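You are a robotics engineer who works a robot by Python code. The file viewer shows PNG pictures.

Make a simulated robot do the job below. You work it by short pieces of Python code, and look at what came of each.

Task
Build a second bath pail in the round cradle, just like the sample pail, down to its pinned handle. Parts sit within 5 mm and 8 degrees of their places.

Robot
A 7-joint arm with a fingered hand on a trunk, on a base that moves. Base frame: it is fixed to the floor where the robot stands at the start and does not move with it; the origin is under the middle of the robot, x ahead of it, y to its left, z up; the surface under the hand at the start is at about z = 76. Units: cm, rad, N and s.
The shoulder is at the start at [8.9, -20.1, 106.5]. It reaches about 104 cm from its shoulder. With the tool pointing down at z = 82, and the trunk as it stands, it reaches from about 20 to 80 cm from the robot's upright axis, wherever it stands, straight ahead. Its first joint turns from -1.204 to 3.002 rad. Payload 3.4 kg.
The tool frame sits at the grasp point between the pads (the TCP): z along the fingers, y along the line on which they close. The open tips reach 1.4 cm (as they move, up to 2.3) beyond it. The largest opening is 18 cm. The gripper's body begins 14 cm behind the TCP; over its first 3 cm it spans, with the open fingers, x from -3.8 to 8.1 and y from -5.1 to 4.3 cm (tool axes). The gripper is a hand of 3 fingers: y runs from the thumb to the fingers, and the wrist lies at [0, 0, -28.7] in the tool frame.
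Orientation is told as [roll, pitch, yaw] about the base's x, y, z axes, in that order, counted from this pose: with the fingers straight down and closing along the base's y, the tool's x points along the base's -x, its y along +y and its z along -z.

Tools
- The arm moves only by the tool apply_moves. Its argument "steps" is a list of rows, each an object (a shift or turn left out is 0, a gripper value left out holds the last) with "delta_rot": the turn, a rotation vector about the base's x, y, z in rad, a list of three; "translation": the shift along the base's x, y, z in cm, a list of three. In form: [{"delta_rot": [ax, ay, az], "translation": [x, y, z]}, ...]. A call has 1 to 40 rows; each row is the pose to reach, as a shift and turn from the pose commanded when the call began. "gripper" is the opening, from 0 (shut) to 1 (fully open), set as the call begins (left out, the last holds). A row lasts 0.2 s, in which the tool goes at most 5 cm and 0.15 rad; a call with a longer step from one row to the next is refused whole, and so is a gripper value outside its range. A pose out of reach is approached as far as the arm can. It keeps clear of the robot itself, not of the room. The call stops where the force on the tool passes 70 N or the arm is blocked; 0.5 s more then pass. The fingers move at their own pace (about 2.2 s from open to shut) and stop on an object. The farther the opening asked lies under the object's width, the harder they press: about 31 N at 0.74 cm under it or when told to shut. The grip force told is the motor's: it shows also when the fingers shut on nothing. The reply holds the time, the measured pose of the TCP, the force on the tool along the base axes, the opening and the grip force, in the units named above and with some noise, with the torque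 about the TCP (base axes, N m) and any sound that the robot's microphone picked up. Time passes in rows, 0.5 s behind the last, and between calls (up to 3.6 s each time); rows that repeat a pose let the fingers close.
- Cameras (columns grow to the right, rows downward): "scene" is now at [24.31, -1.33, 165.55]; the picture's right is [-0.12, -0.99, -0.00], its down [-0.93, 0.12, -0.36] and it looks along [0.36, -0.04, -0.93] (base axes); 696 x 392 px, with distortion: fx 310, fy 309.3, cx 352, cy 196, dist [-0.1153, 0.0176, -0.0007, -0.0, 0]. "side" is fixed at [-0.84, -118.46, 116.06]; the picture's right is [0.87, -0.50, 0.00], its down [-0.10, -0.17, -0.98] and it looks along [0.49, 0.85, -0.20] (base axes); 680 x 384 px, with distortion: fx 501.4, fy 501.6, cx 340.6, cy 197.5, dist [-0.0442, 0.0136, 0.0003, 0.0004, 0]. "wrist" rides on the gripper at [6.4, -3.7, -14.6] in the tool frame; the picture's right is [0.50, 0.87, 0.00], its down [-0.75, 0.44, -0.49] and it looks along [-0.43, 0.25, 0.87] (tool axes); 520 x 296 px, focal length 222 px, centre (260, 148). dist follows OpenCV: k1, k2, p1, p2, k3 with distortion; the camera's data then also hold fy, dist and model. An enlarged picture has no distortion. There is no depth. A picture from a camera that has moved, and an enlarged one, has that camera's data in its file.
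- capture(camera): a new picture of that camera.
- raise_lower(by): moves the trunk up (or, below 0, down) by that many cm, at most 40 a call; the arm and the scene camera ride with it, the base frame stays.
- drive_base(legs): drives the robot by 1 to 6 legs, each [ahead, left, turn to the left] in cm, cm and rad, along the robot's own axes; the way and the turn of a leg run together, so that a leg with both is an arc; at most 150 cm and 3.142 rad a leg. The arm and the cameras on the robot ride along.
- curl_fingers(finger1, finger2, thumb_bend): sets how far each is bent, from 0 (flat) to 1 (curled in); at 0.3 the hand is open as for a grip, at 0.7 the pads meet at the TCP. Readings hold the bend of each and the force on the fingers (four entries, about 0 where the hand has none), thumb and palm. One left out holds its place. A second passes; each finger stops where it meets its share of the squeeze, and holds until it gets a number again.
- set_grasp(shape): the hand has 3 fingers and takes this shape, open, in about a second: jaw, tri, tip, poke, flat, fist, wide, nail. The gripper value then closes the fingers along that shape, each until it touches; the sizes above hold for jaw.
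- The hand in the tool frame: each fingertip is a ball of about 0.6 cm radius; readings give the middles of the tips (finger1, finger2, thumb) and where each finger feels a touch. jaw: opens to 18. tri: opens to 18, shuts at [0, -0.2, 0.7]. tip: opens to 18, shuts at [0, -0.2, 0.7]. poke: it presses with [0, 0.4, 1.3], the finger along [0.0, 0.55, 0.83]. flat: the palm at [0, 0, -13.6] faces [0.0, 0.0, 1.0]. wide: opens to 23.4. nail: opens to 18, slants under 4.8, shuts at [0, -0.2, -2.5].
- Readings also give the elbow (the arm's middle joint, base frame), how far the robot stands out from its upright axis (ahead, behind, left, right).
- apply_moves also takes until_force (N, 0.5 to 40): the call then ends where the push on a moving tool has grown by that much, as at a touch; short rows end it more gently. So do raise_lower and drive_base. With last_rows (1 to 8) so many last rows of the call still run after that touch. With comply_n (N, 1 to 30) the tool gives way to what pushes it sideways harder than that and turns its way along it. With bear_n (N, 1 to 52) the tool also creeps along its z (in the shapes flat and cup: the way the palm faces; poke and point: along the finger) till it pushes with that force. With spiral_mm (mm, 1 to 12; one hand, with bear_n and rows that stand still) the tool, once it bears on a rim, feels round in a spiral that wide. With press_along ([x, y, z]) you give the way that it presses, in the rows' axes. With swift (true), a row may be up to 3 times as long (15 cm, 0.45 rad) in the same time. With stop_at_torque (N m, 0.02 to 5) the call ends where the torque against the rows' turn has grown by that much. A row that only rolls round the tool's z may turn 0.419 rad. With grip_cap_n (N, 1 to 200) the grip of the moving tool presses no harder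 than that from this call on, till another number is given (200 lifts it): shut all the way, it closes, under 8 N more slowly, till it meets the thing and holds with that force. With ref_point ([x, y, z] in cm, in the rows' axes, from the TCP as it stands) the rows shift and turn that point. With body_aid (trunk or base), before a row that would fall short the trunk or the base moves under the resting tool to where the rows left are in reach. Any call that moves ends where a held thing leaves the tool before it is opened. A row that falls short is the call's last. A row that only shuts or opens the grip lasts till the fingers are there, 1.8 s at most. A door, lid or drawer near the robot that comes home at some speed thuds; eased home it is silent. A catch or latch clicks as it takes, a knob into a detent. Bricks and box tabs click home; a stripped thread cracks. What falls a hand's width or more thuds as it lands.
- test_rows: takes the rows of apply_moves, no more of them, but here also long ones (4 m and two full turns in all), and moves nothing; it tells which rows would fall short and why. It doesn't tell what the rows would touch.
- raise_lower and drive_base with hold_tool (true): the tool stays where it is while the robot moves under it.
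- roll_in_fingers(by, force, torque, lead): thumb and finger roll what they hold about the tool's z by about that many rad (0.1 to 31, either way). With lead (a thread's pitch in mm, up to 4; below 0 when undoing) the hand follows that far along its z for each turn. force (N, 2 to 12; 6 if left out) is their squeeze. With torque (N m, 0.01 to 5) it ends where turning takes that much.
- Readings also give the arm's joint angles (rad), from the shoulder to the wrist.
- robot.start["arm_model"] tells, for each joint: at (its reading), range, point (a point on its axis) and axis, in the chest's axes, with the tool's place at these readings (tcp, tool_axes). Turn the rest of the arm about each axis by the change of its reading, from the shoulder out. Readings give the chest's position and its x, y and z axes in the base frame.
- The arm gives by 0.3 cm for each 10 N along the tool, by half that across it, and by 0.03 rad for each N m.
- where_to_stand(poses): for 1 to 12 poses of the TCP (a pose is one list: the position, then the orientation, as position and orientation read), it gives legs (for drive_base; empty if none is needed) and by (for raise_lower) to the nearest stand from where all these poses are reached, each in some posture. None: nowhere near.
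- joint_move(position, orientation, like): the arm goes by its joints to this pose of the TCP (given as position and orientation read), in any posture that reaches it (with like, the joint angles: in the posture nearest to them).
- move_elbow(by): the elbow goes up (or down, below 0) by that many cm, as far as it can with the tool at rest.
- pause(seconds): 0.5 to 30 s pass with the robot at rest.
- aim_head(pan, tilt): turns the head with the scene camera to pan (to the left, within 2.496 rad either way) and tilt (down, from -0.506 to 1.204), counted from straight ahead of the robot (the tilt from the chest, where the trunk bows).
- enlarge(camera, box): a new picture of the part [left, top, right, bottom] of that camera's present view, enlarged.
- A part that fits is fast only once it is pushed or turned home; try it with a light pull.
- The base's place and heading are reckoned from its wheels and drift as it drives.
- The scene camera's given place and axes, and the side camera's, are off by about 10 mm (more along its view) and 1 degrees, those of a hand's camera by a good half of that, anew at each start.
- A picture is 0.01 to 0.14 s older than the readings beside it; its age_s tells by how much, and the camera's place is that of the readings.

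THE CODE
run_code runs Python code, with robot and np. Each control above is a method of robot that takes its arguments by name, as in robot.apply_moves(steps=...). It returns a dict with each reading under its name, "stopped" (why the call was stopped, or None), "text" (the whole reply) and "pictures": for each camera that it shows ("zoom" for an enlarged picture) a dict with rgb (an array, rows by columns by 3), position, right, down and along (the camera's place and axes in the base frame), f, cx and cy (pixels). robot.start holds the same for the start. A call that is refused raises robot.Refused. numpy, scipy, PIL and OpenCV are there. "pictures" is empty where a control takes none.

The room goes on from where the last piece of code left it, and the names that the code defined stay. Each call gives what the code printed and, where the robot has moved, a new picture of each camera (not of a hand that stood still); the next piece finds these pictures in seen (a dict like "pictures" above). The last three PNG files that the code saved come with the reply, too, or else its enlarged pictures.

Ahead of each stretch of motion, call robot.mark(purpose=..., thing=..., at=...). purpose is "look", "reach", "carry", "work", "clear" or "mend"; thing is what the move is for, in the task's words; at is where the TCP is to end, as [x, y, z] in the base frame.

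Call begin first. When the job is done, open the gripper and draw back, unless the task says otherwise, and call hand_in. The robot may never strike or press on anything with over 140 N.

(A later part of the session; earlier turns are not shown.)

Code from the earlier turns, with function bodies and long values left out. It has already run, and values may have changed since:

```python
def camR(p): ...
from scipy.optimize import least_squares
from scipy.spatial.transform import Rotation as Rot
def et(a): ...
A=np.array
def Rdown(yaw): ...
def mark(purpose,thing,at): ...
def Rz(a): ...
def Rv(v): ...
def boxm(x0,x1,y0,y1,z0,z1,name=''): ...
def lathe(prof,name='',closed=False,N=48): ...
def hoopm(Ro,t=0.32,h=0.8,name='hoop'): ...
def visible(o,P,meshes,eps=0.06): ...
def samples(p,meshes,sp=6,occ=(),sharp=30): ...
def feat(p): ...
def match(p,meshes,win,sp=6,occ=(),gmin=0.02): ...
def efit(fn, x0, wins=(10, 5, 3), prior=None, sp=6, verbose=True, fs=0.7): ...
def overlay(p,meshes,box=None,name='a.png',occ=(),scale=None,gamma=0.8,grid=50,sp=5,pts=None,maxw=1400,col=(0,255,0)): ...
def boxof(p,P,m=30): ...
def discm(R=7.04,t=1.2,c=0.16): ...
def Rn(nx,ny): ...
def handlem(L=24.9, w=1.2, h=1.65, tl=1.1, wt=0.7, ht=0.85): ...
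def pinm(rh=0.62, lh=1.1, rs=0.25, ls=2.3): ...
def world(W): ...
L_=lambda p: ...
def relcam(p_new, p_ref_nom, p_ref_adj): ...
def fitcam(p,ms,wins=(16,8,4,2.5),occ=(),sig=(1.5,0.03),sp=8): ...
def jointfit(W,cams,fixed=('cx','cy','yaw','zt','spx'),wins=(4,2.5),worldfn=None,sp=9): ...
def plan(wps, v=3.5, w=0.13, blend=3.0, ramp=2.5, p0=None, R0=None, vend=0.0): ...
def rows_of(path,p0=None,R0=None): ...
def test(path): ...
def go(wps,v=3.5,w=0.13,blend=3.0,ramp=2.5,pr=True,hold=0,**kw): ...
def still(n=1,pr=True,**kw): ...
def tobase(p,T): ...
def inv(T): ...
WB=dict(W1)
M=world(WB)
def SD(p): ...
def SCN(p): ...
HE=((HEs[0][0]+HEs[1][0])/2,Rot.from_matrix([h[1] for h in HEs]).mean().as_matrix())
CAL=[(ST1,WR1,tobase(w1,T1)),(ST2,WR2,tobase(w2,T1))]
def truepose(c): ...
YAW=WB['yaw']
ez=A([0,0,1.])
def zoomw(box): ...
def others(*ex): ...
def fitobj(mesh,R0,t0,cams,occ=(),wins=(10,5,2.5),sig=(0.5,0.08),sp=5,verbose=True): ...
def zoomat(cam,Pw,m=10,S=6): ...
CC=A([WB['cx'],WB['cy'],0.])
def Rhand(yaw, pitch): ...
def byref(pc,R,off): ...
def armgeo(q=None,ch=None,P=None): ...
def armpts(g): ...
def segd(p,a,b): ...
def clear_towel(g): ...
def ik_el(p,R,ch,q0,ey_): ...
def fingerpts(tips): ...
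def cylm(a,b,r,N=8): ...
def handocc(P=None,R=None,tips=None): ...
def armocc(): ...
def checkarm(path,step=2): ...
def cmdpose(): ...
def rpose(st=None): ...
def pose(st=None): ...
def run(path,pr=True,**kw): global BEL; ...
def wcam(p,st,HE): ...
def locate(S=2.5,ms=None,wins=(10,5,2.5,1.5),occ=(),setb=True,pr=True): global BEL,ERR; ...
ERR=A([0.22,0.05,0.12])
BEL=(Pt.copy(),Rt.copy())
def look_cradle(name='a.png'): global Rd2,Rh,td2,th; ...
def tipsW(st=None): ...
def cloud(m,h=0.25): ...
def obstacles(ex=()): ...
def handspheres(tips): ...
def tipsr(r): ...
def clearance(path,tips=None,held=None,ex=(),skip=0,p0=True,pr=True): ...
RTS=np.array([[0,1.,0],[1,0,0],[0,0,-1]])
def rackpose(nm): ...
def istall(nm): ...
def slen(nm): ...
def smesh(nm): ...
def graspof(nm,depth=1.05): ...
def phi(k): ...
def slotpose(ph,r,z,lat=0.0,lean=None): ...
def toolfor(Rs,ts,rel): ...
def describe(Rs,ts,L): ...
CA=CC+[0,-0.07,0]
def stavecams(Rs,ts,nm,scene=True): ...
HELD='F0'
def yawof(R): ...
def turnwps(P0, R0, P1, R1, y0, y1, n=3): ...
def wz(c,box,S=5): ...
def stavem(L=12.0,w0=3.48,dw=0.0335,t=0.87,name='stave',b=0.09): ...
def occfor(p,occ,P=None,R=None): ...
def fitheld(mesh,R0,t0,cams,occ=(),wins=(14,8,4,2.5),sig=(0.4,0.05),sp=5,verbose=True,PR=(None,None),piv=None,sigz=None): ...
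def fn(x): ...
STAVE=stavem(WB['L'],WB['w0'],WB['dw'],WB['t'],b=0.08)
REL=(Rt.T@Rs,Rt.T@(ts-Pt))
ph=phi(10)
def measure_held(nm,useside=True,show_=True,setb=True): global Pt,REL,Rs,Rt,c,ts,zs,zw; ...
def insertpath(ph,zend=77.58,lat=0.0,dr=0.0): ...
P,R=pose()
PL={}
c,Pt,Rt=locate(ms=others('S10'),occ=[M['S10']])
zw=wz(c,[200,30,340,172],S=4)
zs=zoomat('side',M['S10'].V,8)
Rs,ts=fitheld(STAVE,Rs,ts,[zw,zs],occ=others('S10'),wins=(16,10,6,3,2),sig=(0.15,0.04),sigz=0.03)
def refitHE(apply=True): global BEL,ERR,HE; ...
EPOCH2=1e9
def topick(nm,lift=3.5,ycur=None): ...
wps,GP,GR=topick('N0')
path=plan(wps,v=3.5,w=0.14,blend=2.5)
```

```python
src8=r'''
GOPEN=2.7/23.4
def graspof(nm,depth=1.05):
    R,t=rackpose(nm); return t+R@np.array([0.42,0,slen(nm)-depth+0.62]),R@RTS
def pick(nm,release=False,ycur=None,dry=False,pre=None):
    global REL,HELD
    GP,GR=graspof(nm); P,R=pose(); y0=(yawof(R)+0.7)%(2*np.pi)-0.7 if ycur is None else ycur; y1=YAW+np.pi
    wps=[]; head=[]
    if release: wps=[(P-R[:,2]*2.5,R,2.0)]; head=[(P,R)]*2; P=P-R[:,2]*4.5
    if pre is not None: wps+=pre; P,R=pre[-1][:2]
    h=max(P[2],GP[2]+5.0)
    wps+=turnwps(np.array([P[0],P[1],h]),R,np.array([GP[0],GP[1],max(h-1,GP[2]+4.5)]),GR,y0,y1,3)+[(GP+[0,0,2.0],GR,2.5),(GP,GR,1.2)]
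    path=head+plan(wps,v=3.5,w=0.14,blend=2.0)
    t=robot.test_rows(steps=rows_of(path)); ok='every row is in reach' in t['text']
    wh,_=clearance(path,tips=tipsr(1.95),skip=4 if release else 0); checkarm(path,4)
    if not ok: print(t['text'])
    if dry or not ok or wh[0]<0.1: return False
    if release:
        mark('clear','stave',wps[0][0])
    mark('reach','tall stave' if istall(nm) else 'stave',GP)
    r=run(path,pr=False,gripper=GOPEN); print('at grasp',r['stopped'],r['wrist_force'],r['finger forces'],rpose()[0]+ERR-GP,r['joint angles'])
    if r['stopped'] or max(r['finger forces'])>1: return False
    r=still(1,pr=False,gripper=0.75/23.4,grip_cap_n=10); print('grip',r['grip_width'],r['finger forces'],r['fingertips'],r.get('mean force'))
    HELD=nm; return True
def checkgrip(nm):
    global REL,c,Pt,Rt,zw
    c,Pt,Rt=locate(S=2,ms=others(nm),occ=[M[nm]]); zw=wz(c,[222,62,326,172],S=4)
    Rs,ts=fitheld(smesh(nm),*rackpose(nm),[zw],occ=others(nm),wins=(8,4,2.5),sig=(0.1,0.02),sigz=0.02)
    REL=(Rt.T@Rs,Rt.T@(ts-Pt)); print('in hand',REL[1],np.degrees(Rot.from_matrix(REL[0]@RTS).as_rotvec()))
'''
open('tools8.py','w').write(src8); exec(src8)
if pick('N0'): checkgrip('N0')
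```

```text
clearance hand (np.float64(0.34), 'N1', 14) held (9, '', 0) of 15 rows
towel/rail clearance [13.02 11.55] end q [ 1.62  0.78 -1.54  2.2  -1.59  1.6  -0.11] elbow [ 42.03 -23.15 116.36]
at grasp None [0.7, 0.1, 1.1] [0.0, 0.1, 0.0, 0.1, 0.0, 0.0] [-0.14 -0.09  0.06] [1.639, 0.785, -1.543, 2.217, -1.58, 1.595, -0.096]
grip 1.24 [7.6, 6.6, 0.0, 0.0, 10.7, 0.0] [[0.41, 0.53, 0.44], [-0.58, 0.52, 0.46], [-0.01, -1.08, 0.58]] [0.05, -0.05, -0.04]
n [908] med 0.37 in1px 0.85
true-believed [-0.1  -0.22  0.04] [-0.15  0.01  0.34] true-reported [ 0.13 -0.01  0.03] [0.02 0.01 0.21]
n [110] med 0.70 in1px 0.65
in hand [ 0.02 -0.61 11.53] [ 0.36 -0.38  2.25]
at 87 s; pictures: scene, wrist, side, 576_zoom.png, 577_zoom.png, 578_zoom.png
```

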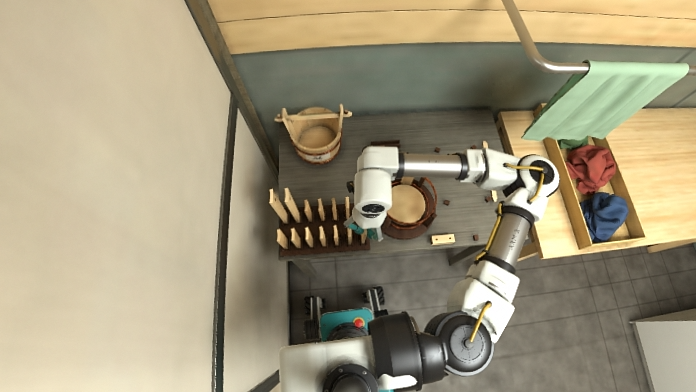

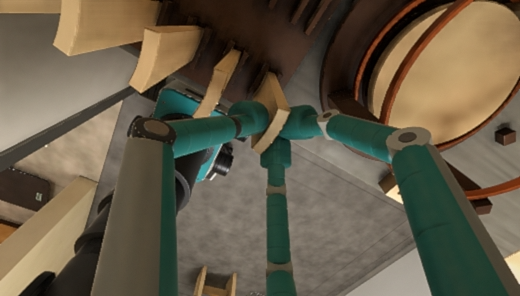

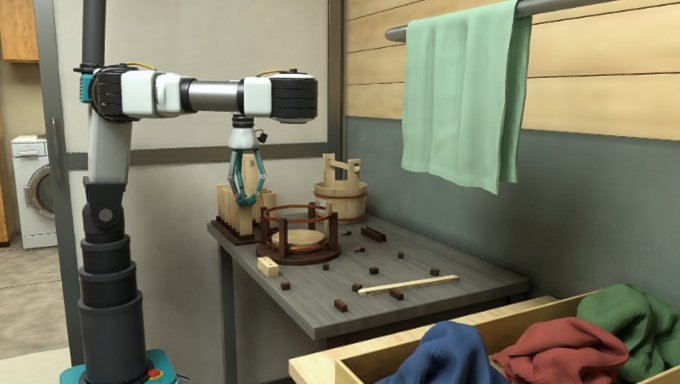

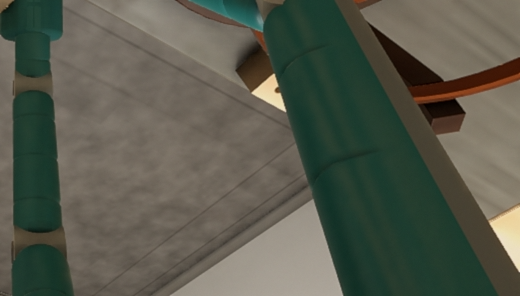

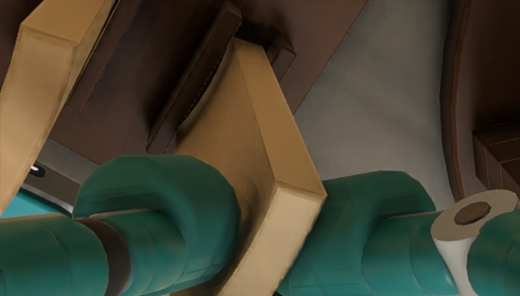

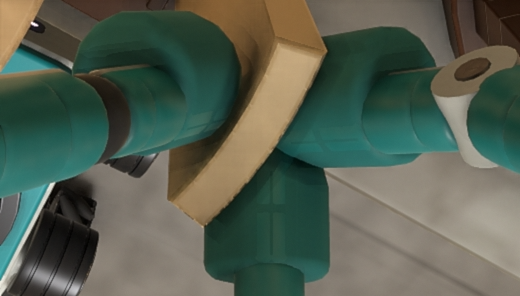

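```python
src9=r'''
def carry(nm,k,side,stop='low',tilt=-1.4,dry=False,y1=None,rstop=7.45,hi=91.2,extra=None):
    # side: +1/-1 = the free side along the ring (offset that way), 0 = none
    global REL
    L=slen(nm); pv=np.array([0,0,L-1.0]); Rr=Rv([np.radians(tilt),0,0])@REL[0]; rel=(Rr,REL[1]+REL[0]@pv-Rr@pv)
    P,R=pose(); ph=phi(k); y0=YAW+np.pi; y1=ph-np.pi/2 if y1 is None else y1
    up=hi-WB['zr']
    if stop=='low':
        Pa,Ra=toolfor(*slotpose(ph,7.0,hi,0.8*side),rel)
        tail=[toolfor(*slotpose(ph,7.05,88.5,0.8*side),rel),toolfor(*slotpose(ph,7.25,84.5,0.7*side),rel),toolfor(*slotpose(ph,rstop,81.4,0.55*side),rel)+(2.0,)]
    else:
        Pa,Ra=toolfor(*slotpose(ph,8.1,hi+0.6,0.3*side),rel); tail=[toolfor(*slotpose(ph,8.25,90.5,0.3*side),rel)+(1.5,)]
    f=0.12 if abs(y1-y0)>0.8 else 0.0
    wps=[(P+[0,0,3],R,2.0),(P+[0,0,up-1.0],Rdown(y0+f*(y1-y0)))]
    if extra: wps+=extra(P+[0,0,up+0.5],Pa)
    tw=turnwps(P+[0,0,up+1.0] if not extra else wps[-1][0],Rdown(y0+f*(y1-y0)) if not extra else wps[-1][1],Pa+[0,0,0.6],Ra,y0+f*(y1-y0) if not extra else wps[-1][3],y1,4)
    wps=[w[:3] for w in wps]+tw[:-1]+[(Pa,Ra)]+tail
    path=plan(wps,v=3.5,w=0.14,blend=2.0)
    t=robot.test_rows(steps=rows_of(path)); ok='every row is in reach' in t['text']
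    wh,wo=clearance(path,held=smesh(nm).moved(*rel),ex=(nm,),skip=3); checkarm(path,3)
    if not ok: print(t['text'])
    if dry or not ok or wh[0]<0.15 or wo[0]<0.15: return False
    M.pop(nm,None); REL=rel
    mark('carry','tall stave' if istall(nm) else 'stave',path[-1][0])
    r=run(path+[path[-1]],pr=False); print('at stop',r['stopped'],r['wrist_force'],r['finger forces'],r['grip_width'],r['joint angles'])
    return r['stopped'] is None
def insert(nm,k,lat=0.0,dr=0.0,zend=77.58):
    ph=phi(k)
    wps=[toolfor(*slotpose(ph,7.63+dr,81.0,lat),REL)+(0.7,)]+[toolfor(*slotpose(ph,r_+dr,z_,lat),REL) for r_,z_ in((7.62,80.5),(7.55,79.85),(7.52,79.3),(7.41,zend))]
    path=plan(wps,v=0.6,w=0.02,blend=0.2,ramp=1)
    mark('carry','tall stave' if istall(nm) else 'stave',path[-1][0])
    r=run(path+[path[-1]]*2,pr=False); print('inserted',r['stopped'],r.get('mean force'),r['finger forces'],len(path),'rows')
def seated(nm,k):
    measure_held(nm,setb=False); PL[k]=(nm,Rs,ts); M['S%d'%k]=smesh(nm).moved(Rs,ts)
'''
open('tools9.py','w').write(src9); exec(src9)
if carry('N0',9,-1): measure_held('N0')
```

```text
clearance hand (np.float64(3.12), 'S10', 17) held (np.float64(0.29), 'post3', 17) of 18 rows
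towel/rail clearance [9.6  5.35] end q [ 1.61  1.1  -1.41  1.61 -1.49  1.71 -1.94] elbow [ 32.86 -30.88 116.73]
at stop None [-1.0, -0.5, -0.5] [6.9, 6.2, 0.0, 0.1, 11.5, 0.0] 1.15 [1.585, 1.1, -1.374, 1.634, -1.501, 1.73, -1.913]
n [835] med 0.47 in1px 0.81
true-believed [ 0.01  0.16 -0.06] [-0.2  -0.01 -0.22] true-reported [0.1  0.14 0.01] [-0.08  0.06  0.06]
n [205, 118] med 0.24 in1px 0.97
slot 9 foot r 7.72 z 81.44 lat -0.31 | top r 8.35 lat -0.45 | lean 3.0 side -0.7 twist 2.0
in hand [ 0.14 -0.02 11.39] [-2.91  0.37  0.05]
a.png box [0, 0, 520, 550] scale 1.538
b.png box [258, 0, 426, 385] scale 1.800
at 91 s; pictures: scene, wrist, side, a.png, b.png
```

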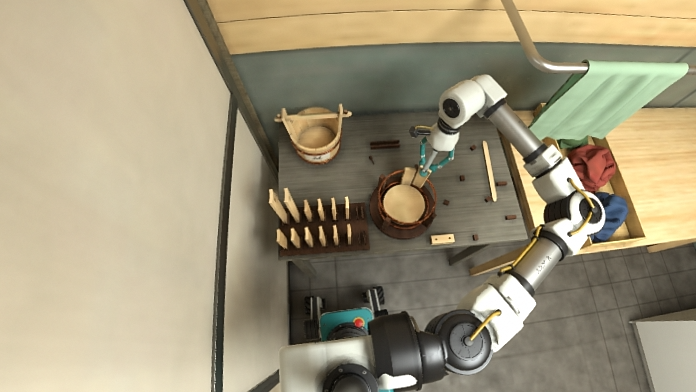

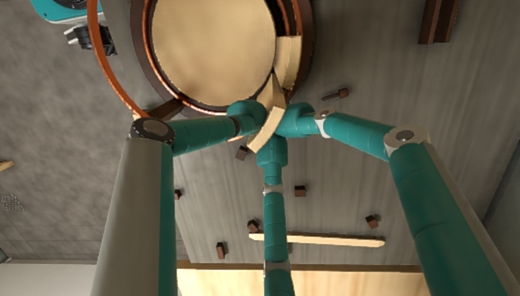

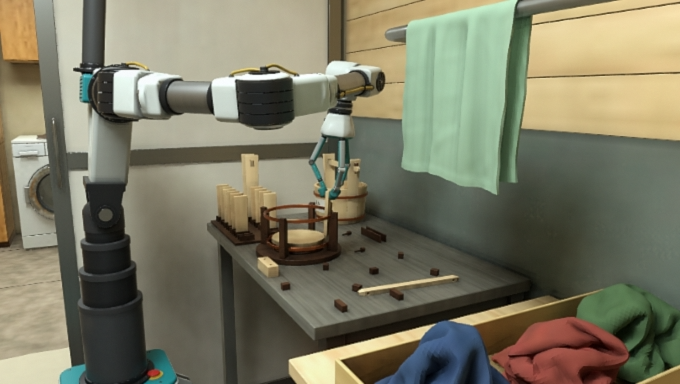

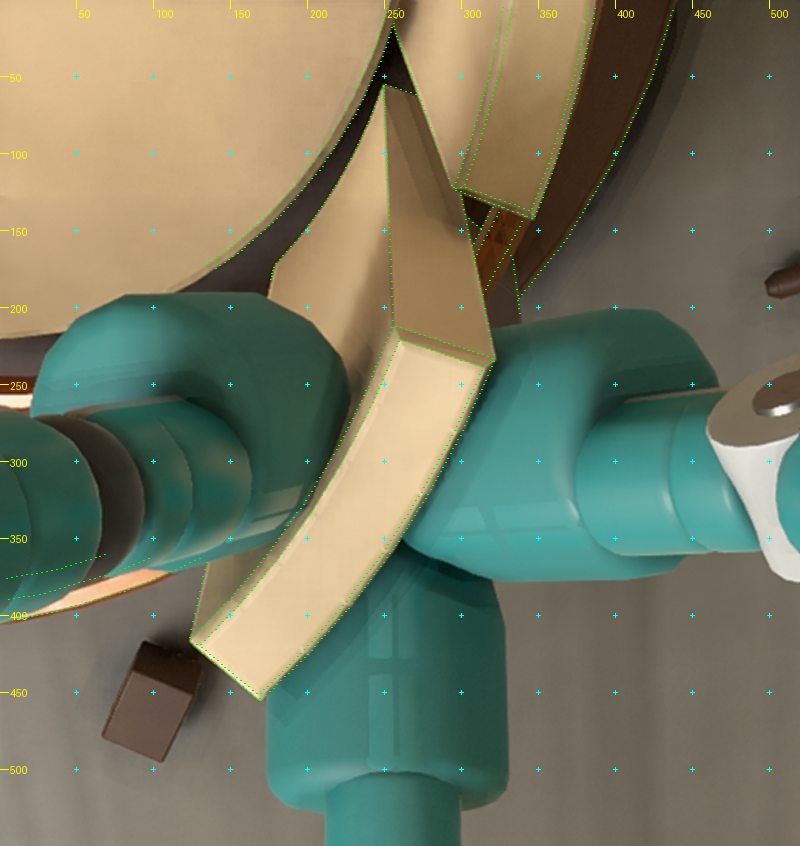

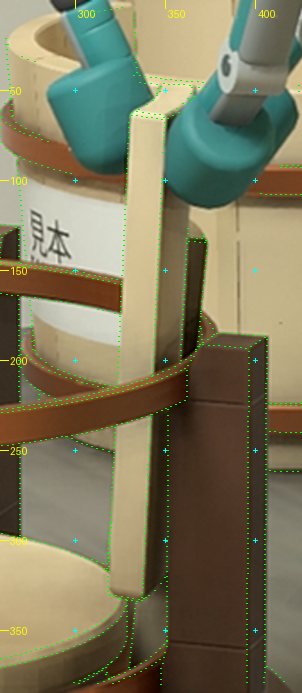

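```python
insert('N0',9); seated('N0',9)
```

```text
inserted None [0.09, -0.06, -0.22] [6.6, 5.9, 0.0, 0.1, 11.2, 0.0] 9 rows
n [925] med 0.42 in1px 0.79
true-believed [0.01 0.02 0.01] [ 0.06  0.16 -0.22] true-reported [-0.01  0.11  0.01] [-0.14  0.04  0.05]
n [152, 90] med 0.30 in1px 0.81
slot 9 foot r 7.39 z 77.62 lat -0.01 | top r 8.41 lat +0.03 | lean 4.9 side 0.2 twist -0.4
in hand [ 0.12 -0.   11.35] [-3.19  0.24  0.21]
a.png box [0, 0, 520, 550] scale 1.538
b.png box [249, 0, 429, 385] scale 1.800
at 93 s; pictures: scene, wrist, side, a.png, b.png
```

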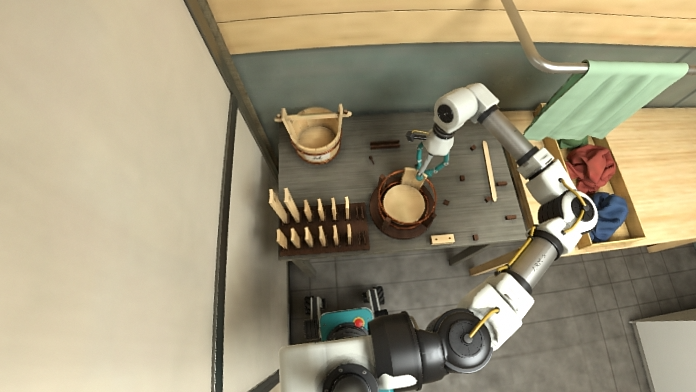

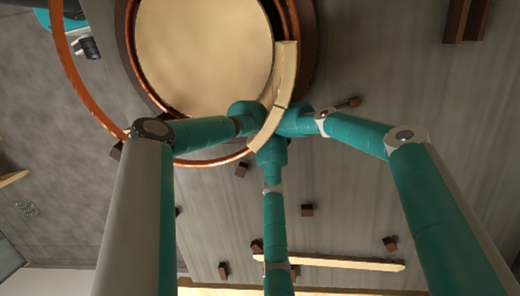

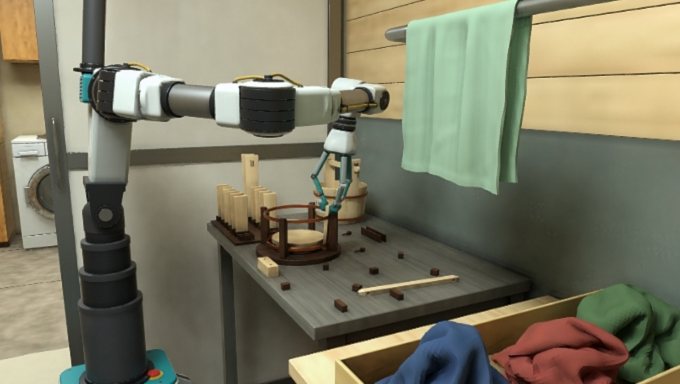

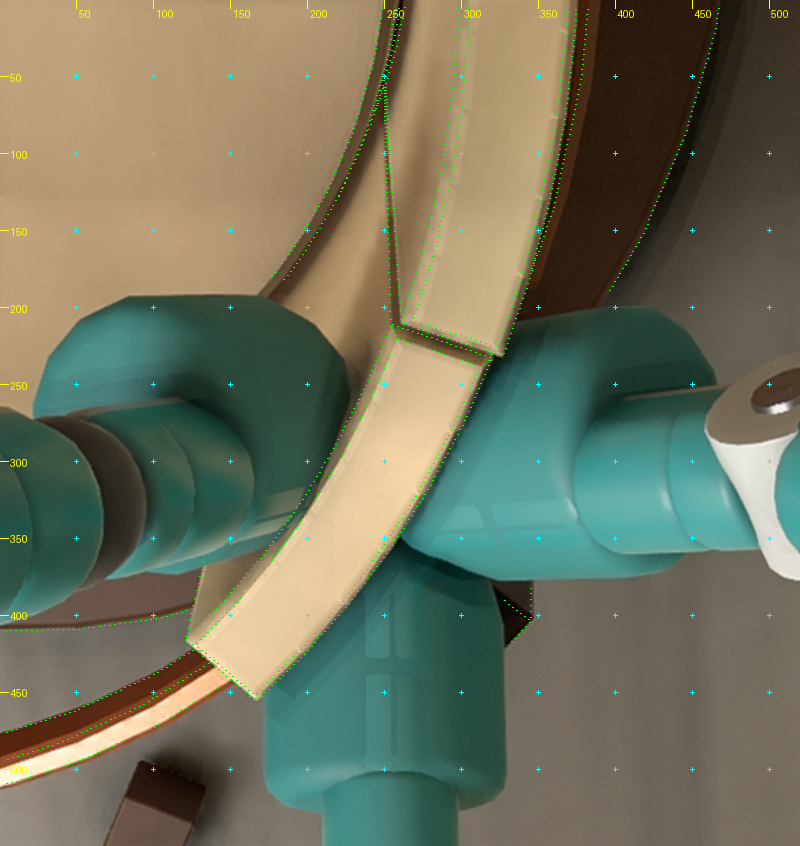

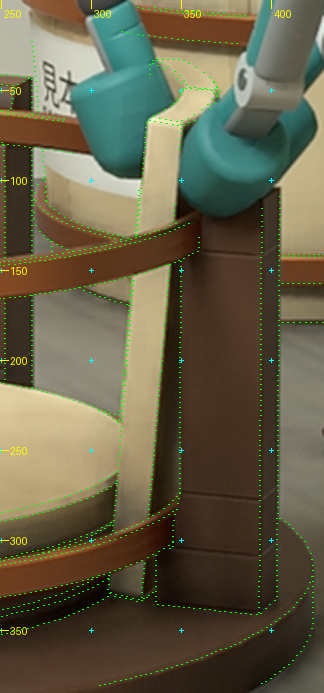

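```python
src10=r'''
def release(nm):
    P,R=pose(); mark('clear','tall stave' if istall(nm) else 'stave',P); r=still(1,pr=False,gripper=GOPEN); print('released',r['grip_width'],r['finger forces'],r.get('mean force'))
def pick(nm,fromslot=True,ycur=None,dry=False,pre=None,ytgt=None,rot=0.0):
    global REL,HELD
    GP,GR=graspof(nm); P,R=pose(); y0=(yawof(R)+0.7)%(2*np.pi)-0.7 if ycur is None else ycur; y1=YAW+np.pi
    if rot:
        GR=GR@Rz(rot); y1-=rot
    wps=[]
    if fromslot: wps=[(P-R[:,2]*2.5,R,2.0)]; P=P-R[:,2]*4.5
    if pre is not None: wps+=pre; P,R=pre[-1][:2]
    h=max(P[2],GP[2]+5.0)
    wps+=turnwps(np.array([P[0],P[1],h]),R,np.array([GP[0],GP[1],max(h-1,GP[2]+4.5)]),GR,y0,y1,3)+[(GP+[0,0,2.0],GR,2.5),(GP,GR,1.2)]
    path=plan(wps,v=3.5,w=0.14,blend=2.0)
    t=robot.test_rows(steps=rows_of(path)); ok='every row is in reach' in t['text']
    wh,_=clearance(path,tips=tipsr(1.95),skip=2 if fromslot else 0); checkarm(path,4)
    if not ok: print(t['text'])
    if dry or not ok or wh[0]<0.1: return False
    mark('reach','tall stave' if istall(nm) else 'stave',GP)
    r=run(path,pr=False,gripper=GOPEN); print('at grasp',r['stopped'],r['wrist_force'],r['finger forces'],rpose()[0]+ERR-GP,r['joint angles'])
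    if r['stopped'] or max(r['finger forces'])>1: return False
    r=still(1,pr=False,gripper=0.75/23.4,grip_cap_n=10); print('grip',r['grip_width'],r['finger forces'],r['fingertips'],r.get('mean force'))
    HELD=nm
    c,Pt,Rt=locate(S=2,ms=others(nm),occ=[M[nm]])
    Rs,ts=rackpose(nm); L=slen(nm); top=Rt.T@(ts+Rs[:,2]*(L-1.0)-Pt); Q=Rz(-rot)
    top=Q@np.array([(Q.T@top)[0],-0.53,top[2]-0.12]); Rr=Q@Rv(np.radians([-2.8,-0.3,0]))@RTS.T
    REL=(Rr,top-Rr[:,2]*(L-1.0)); print('expected in hand',REL[1])
    return 0.9<r['grip_width']<1.6
'''
open('tools10.py','w').write(src10); exec(src10)
release('N0')
if pick('F1') and carry('F1',11,+1,tilt=0,rstop=7.55): measure_held('F1')
```

```text
released 2.84 [0.0, 5.3, 0.0, 0.0, 0.1, 0.0] [0.17, 0.73, 1.61]
clearance hand (np.float64(0.32), 'S9', 2) held (9, '', 0) of 14 rows
towel/rail clearance [11.66 10.99] end q [ 1.55  0.64 -1.45  1.89 -1.63  1.65 -0.28] elbow [ 45.23 -18.44 114.41]
at grasp None [0.7, 0.3, 0.7] [0.1, 0.1, 0.0, 0.0, 0.0, 0.0] [0.15 0.02 0.13] [1.59, 0.642, -1.471, 1.915, -1.611, 1.644, -0.257]
grip 1.08 [7.1, 6.1, 0.0, 0.1, 12.0, 0.0] [[0.32, 0.34, 0.5], [-0.31, 0.45, 0.52], [0.1, -1.17, 0.56]] [-0.1, 0.16, 0.0]
n [1569] med 0.43 in1px 0.82
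true-believed [-0.04 -0.17  0.07] [ 0.03 -0.01  0.13] true-reported [-0.11 -0.11 -0.03] [ 0.03 -0.01  0.07]
expected in hand [-0.02  0.   11.44]
clearance hand (np.float64(2.97), 'S10', 21) held (np.float64(0.2), 'hoopL', 21) of 22 rows
towel/rail clearance [12.45  8.32] end q [ 1.58  0.83 -1.36  1.52 -1.56  1.84 -2.63] elbow [ 41.04 -24.33 115.57]
at stop None [0.5, 0.3, 0.2] [7.3, 6.6, 0.0, 0.0, 13.8, 0.0] 1.11 [1.772, 0.84, -1.621, 1.534, -1.433, 1.723, -2.613]
n [1166] med 0.48 in1px 0.81
true-believed [ 0.03  0.01 -0.1 ] [-0.21  0.21 -0.14] true-reported [ 0.09  0.01 -0.05] [-0.04 -0.04  0.22]
n [248, 122] med 0.20 in1px 0.87
slot 11 foot r 7.24 z 81.30 lat +0.66 | top r 8.60 lat +0.56 | lean 6.6 side -0.5 twist -1.2
in hand [ 0.11 -0.31 11.5 ] [-1.41  0.34  1.  ]
a.png box [0, 0, 520, 550] scale 1.538
b.png box [233, 0, 439, 385] scale 1.800
at 105 s; pictures: scene, wrist, side, a.png, b.png
```

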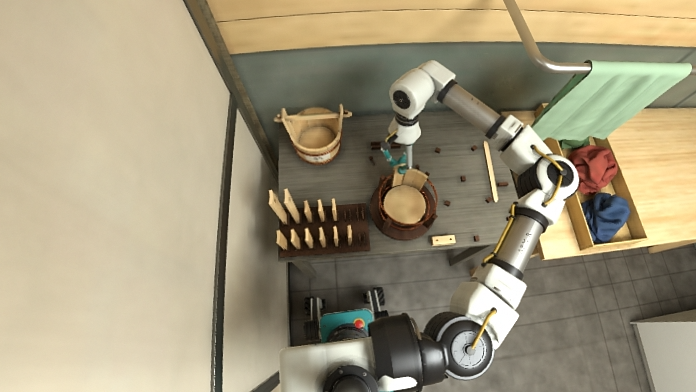

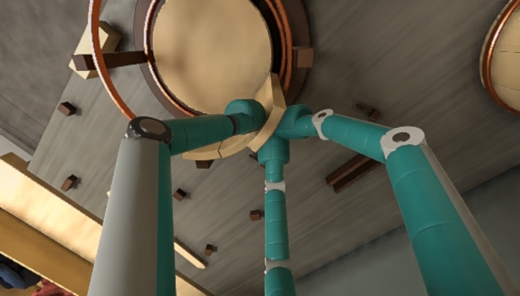

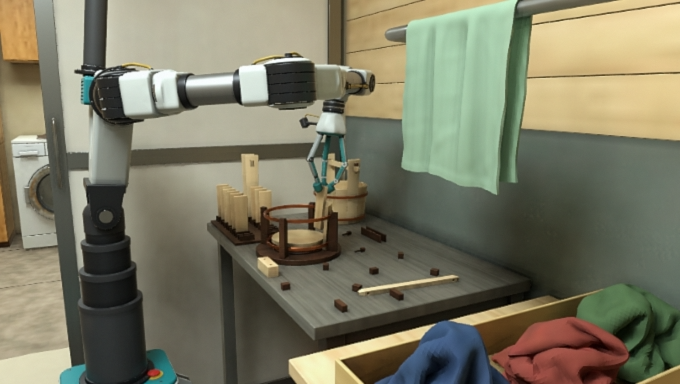

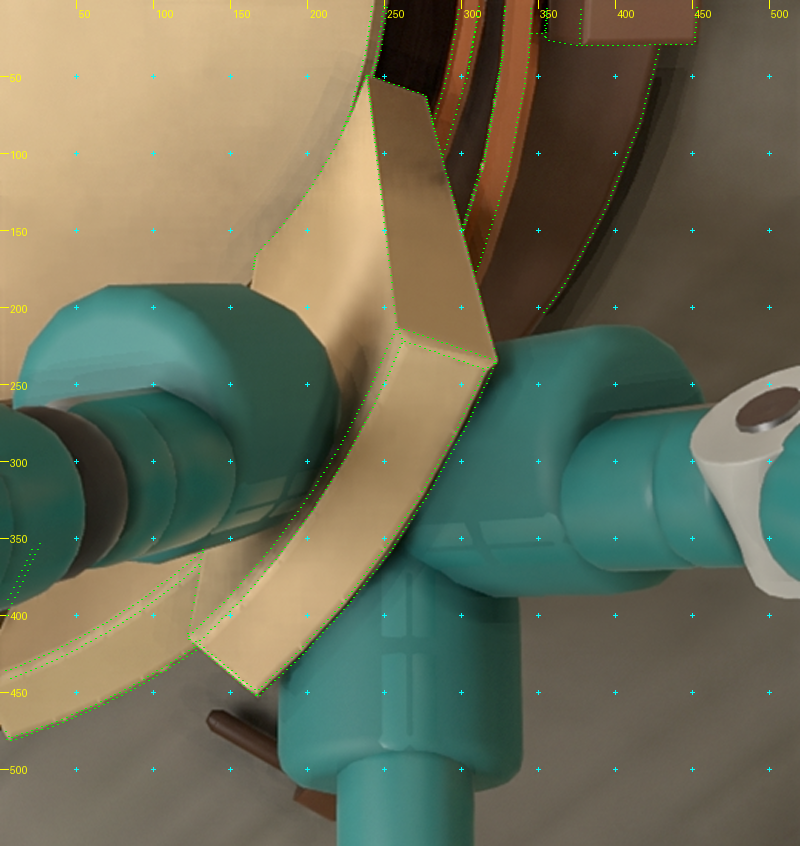

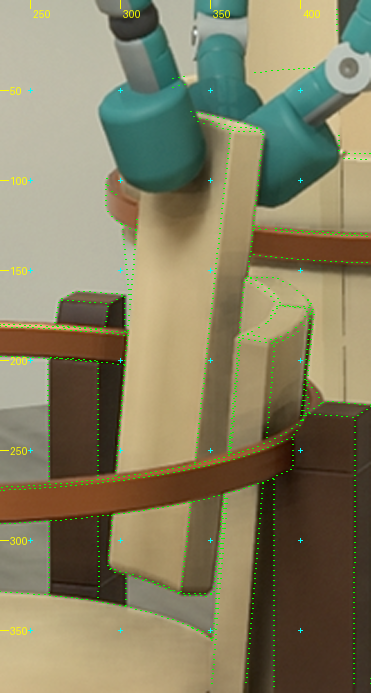

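```python
def graspof(nm,depth=0.8):
    R,t=rackpose(nm); return t+R@np.array([0.38,0,slen(nm)-depth+0.62]),R@RTS
insert('F1',11,dr=0.02,zend=77.55); seated('F1',11)
```

```text
inserted None [0.21, -0.24, -0.47] [7.1, 6.5, 0.0, 0.0, 13.9, 0.1] 9 rows
n [1173] med 0.53 in1px 0.81
true-believed [0.05 0.13 0.06] [0.23 0.16 0.15] true-reported [ 0.14  0.06 -0.03] [0.07 0.07 0.25]
n [214, 61] med 0.17 in1px 0.85
slot 11 foot r 7.43 z 77.63 lat +0.12 | top r 8.55 lat +0.13 | lean 5.4 side 0.0 twist 0.2
in hand [ 0.05 -0.37 11.48] [-1.13  0.05  1.01]
a.png box [0, 0, 520, 550] scale 1.538
b.png box [238, 0, 440, 385] scale 1.800
at 107 s; pictures: scene, wrist, side, a.png, b.png
```

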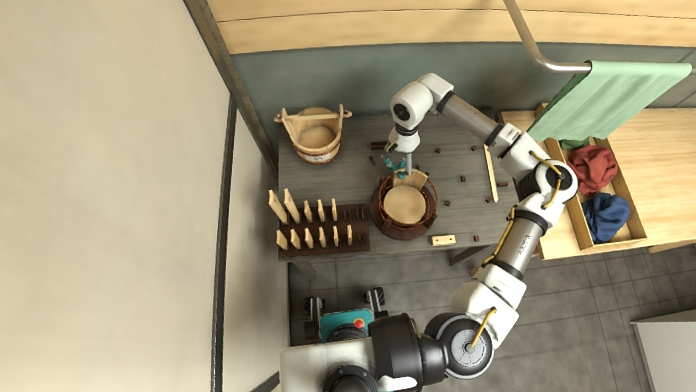

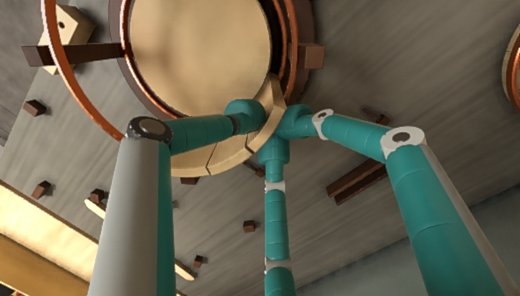

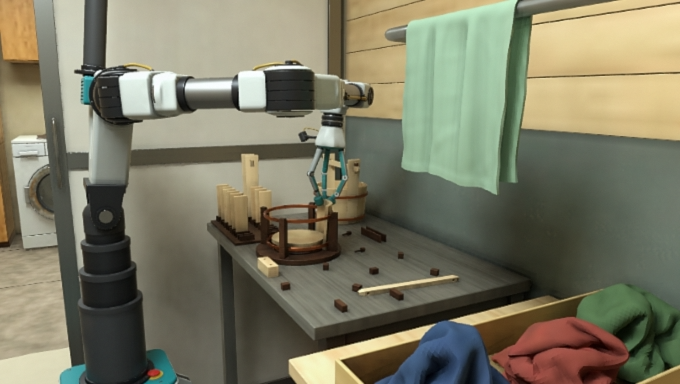

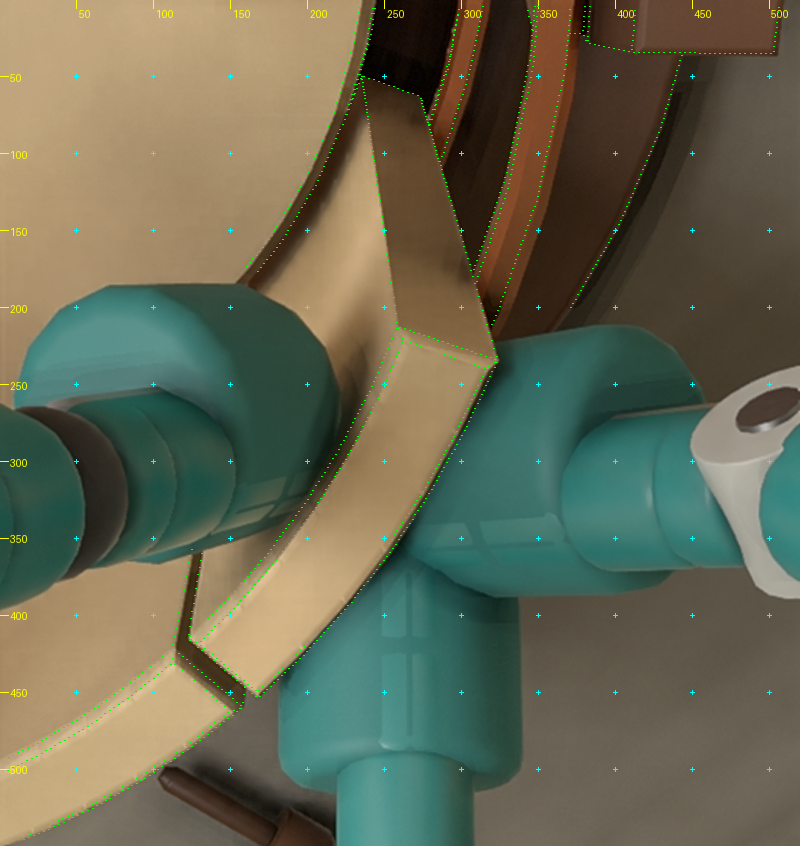

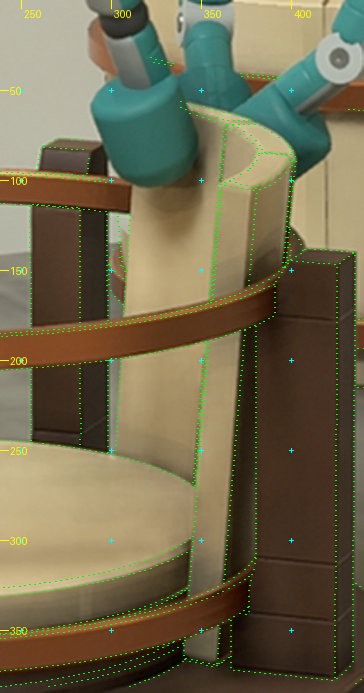

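```python
def settle(nm,k,lat=0.0,dz=-0.05):
    global Rs,ts
    d=et(phi(k))*(lat-(ts+Rs[:,2]*5-CA)@et(phi(k)))+ez*dz; P,R=pose()
    mark('carry','tall stave' if istall(nm) else 'stave',P+d)
    r=run([(P+d,R)],pr=False); print('settled by',d,r['wrist_force']); seated(nm,k)
settle('F1',11,lat=-0.01)
release('F1')
if pick('N1') and carry('N1',12,+1,tilt=0.6,rstop=7.55): measure_held('N1')
```

```text
settled by [ 0.02 -0.13 -0.05] [-0.3, -0.6, 0.5]
n [1244] med 0.53 in1px 0.82
true-believed [0.04 0.21 0.08] [0.23 0.17 0.15] true-reported [-0.02  0.04  0.01] [-0.05  0.05  0.25]
n [195, 61] med 0.23 in1px 0.84
slot 11 foot r 7.42 z 77.61 lat +0.14 | top r 8.55 lat +0.06 | lean 5.5 side -0.3 twist 0.2
in hand [ 0.13 -0.38 11.48] [-1.08  0.44  1.  ]
a.png box [0, 0, 520, 550] scale 1.538
b.png box [236, 0, 439, 385] scale 1.800
released 2.79 [0.1, 0.0, 0.0, 0.0, 0.0, 0.0] [-0.12, -0.11, 0.02]
clearance hand (np.float64(0.41), 'N1', 18) held (9, '', 0) of 19 rows
towel/rail clearance [13.02 10.98] end q [ 1.79  0.65 -1.69  2.15 -1.51  1.48 -0.03] elbow [ 45.19 -18.86 120.49]
at grasp None [1.0, -0.7, -0.3] [0.1, 0.0, 0.0, 0.1, 0.1, 0.1] [0.08 0.09 0.1 ] [1.827, 0.642, -1.698, 2.169, -1.494, 1.475, -0.007]
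grip 1.3 [6.8, 6.9, 0.0, 0.0, 10.1, 0.0] [[0.48, 0.44, 0.47], [-0.48, 0.49, 0.47], [0.0, -1.09, 0.54]] [-0.01, -0.07, 0.05]
n [888] med 0.37 in1px 0.86
true-believed [ 0.05 -0.01  0.11] [ 0.02 -0.25  0.11] true-reported [ 0.05 -0.08  0.04] [0.04 0.03 0.16]
expected in hand [-0.11  0.   11.73]
clearance hand (np.float64(3.17), 'S11', 24) held (np.float64(0.19), 'hoopL', 24) of 25 rows
towel/rail clearance [13.99 10.24] end q [ 1.71  0.78 -1.5   1.61 -1.51  1.79 -2.93] elbow [ 42.22 -22.88 117.72]
at stop None [0.2, -0.6, -1.2] [7.3, 7.0, 0.0, 0.0, 12.8, 0.0] 1.27 [1.817, 0.785, -1.653, 1.637, -1.435, 1.707, -2.909]
n [1161] med 0.42 in1px 0.82
true-believed [-0.02  0.16 -0.07] [ 0.06  0.07 -0.33] true-reported [ 0.14  0.05 -0.08] [-0.08  0.09  0.13]
n [213, 149] med 0.26 in1px 0.90
slot 12 foot r 7.53 z 81.29 lat +0.62 | top r 8.79 lat +0.74 | lean 6.1 side 0.6 twist -1.5
in hand [-0.22 -0.23 11.79] [-1.18 -0.98  1.21]
a.png box [0, 0, 520, 550] scale 1.538
b.png box [236, 2, 441, 385] scale 1.800
at 120 s; pictures: scene, wrist, side, a.png, b.png
```

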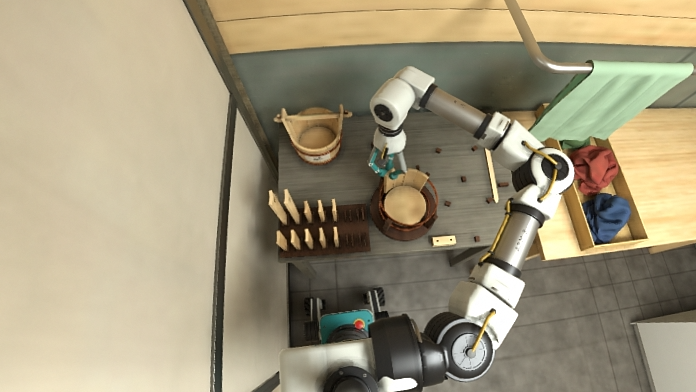

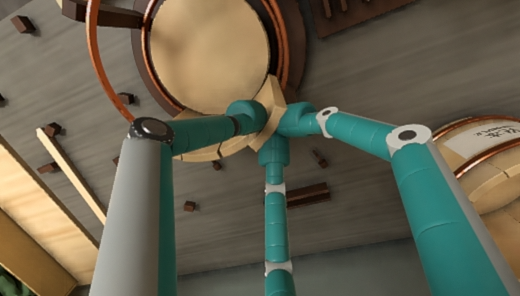

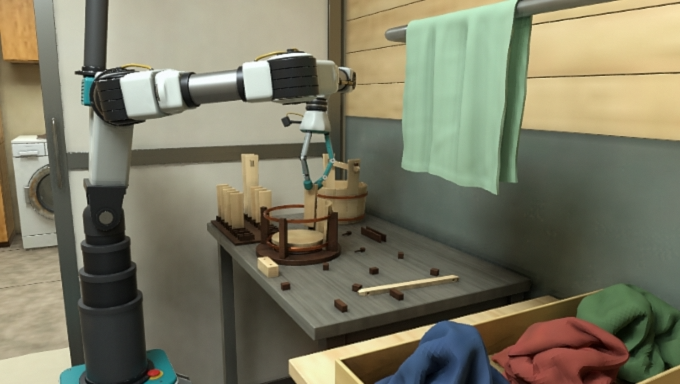

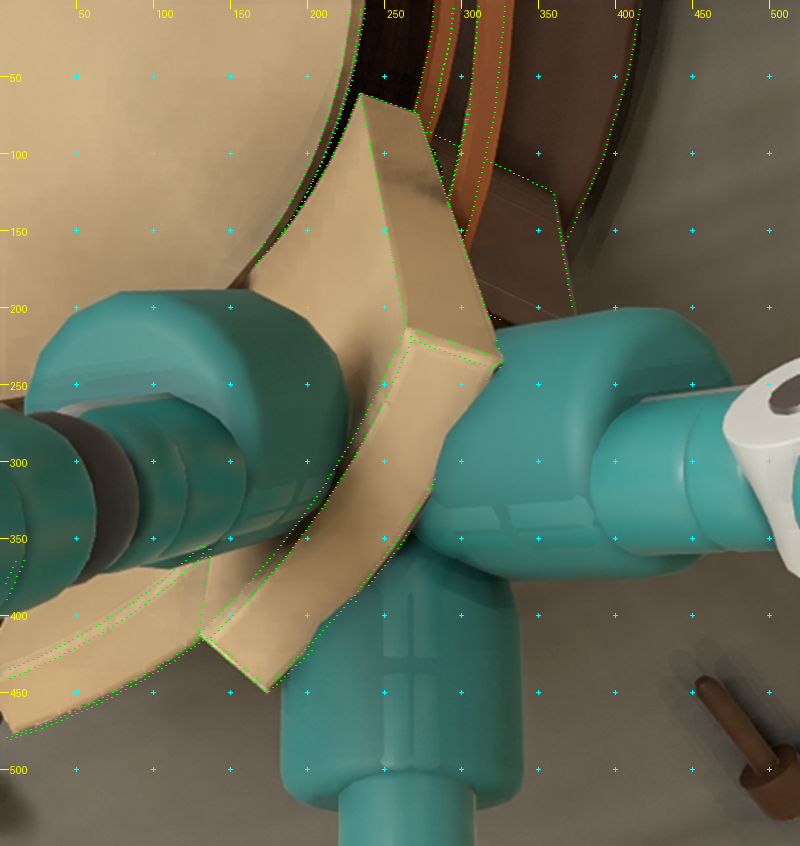

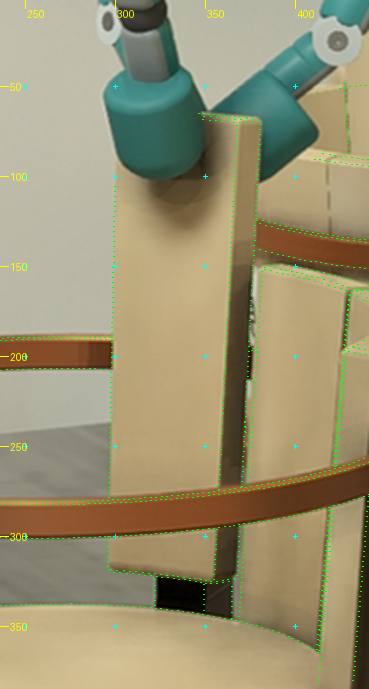

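```python
insert('N1',12,lat=0.0,dr=0.02,zend=77.55); seated('N1',12)
```

```text
inserted None [0.16, 0.26, -0.09] [7.3, 7.0, 0.1, 0.0, 12.8, 0.0] 9 rows
n [1143] med 0.42 in1px 0.85
true-believed [0.05 0.04 0.01] [0.01 0.   0.14] true-reported [ 0.06  0.08 -0.05] [-0.13  0.01  0.2 ]
n [180, 65] med 0.21 in1px 0.90
slot 12 foot r 7.46 z 77.54 lat +0.05 | top r 8.54 lat +0.01 | lean 5.2 side -0.2 twist 0.3
in hand [-0.17 -0.26 11.82] [-0.97 -0.75  1.09]
a.png box [0, 0, 520, 550] scale 1.538
b.png box [237, 0, 444, 384] scale 1.800
at 122 s; pictures: scene, wrist, side, a.png, b.png
```

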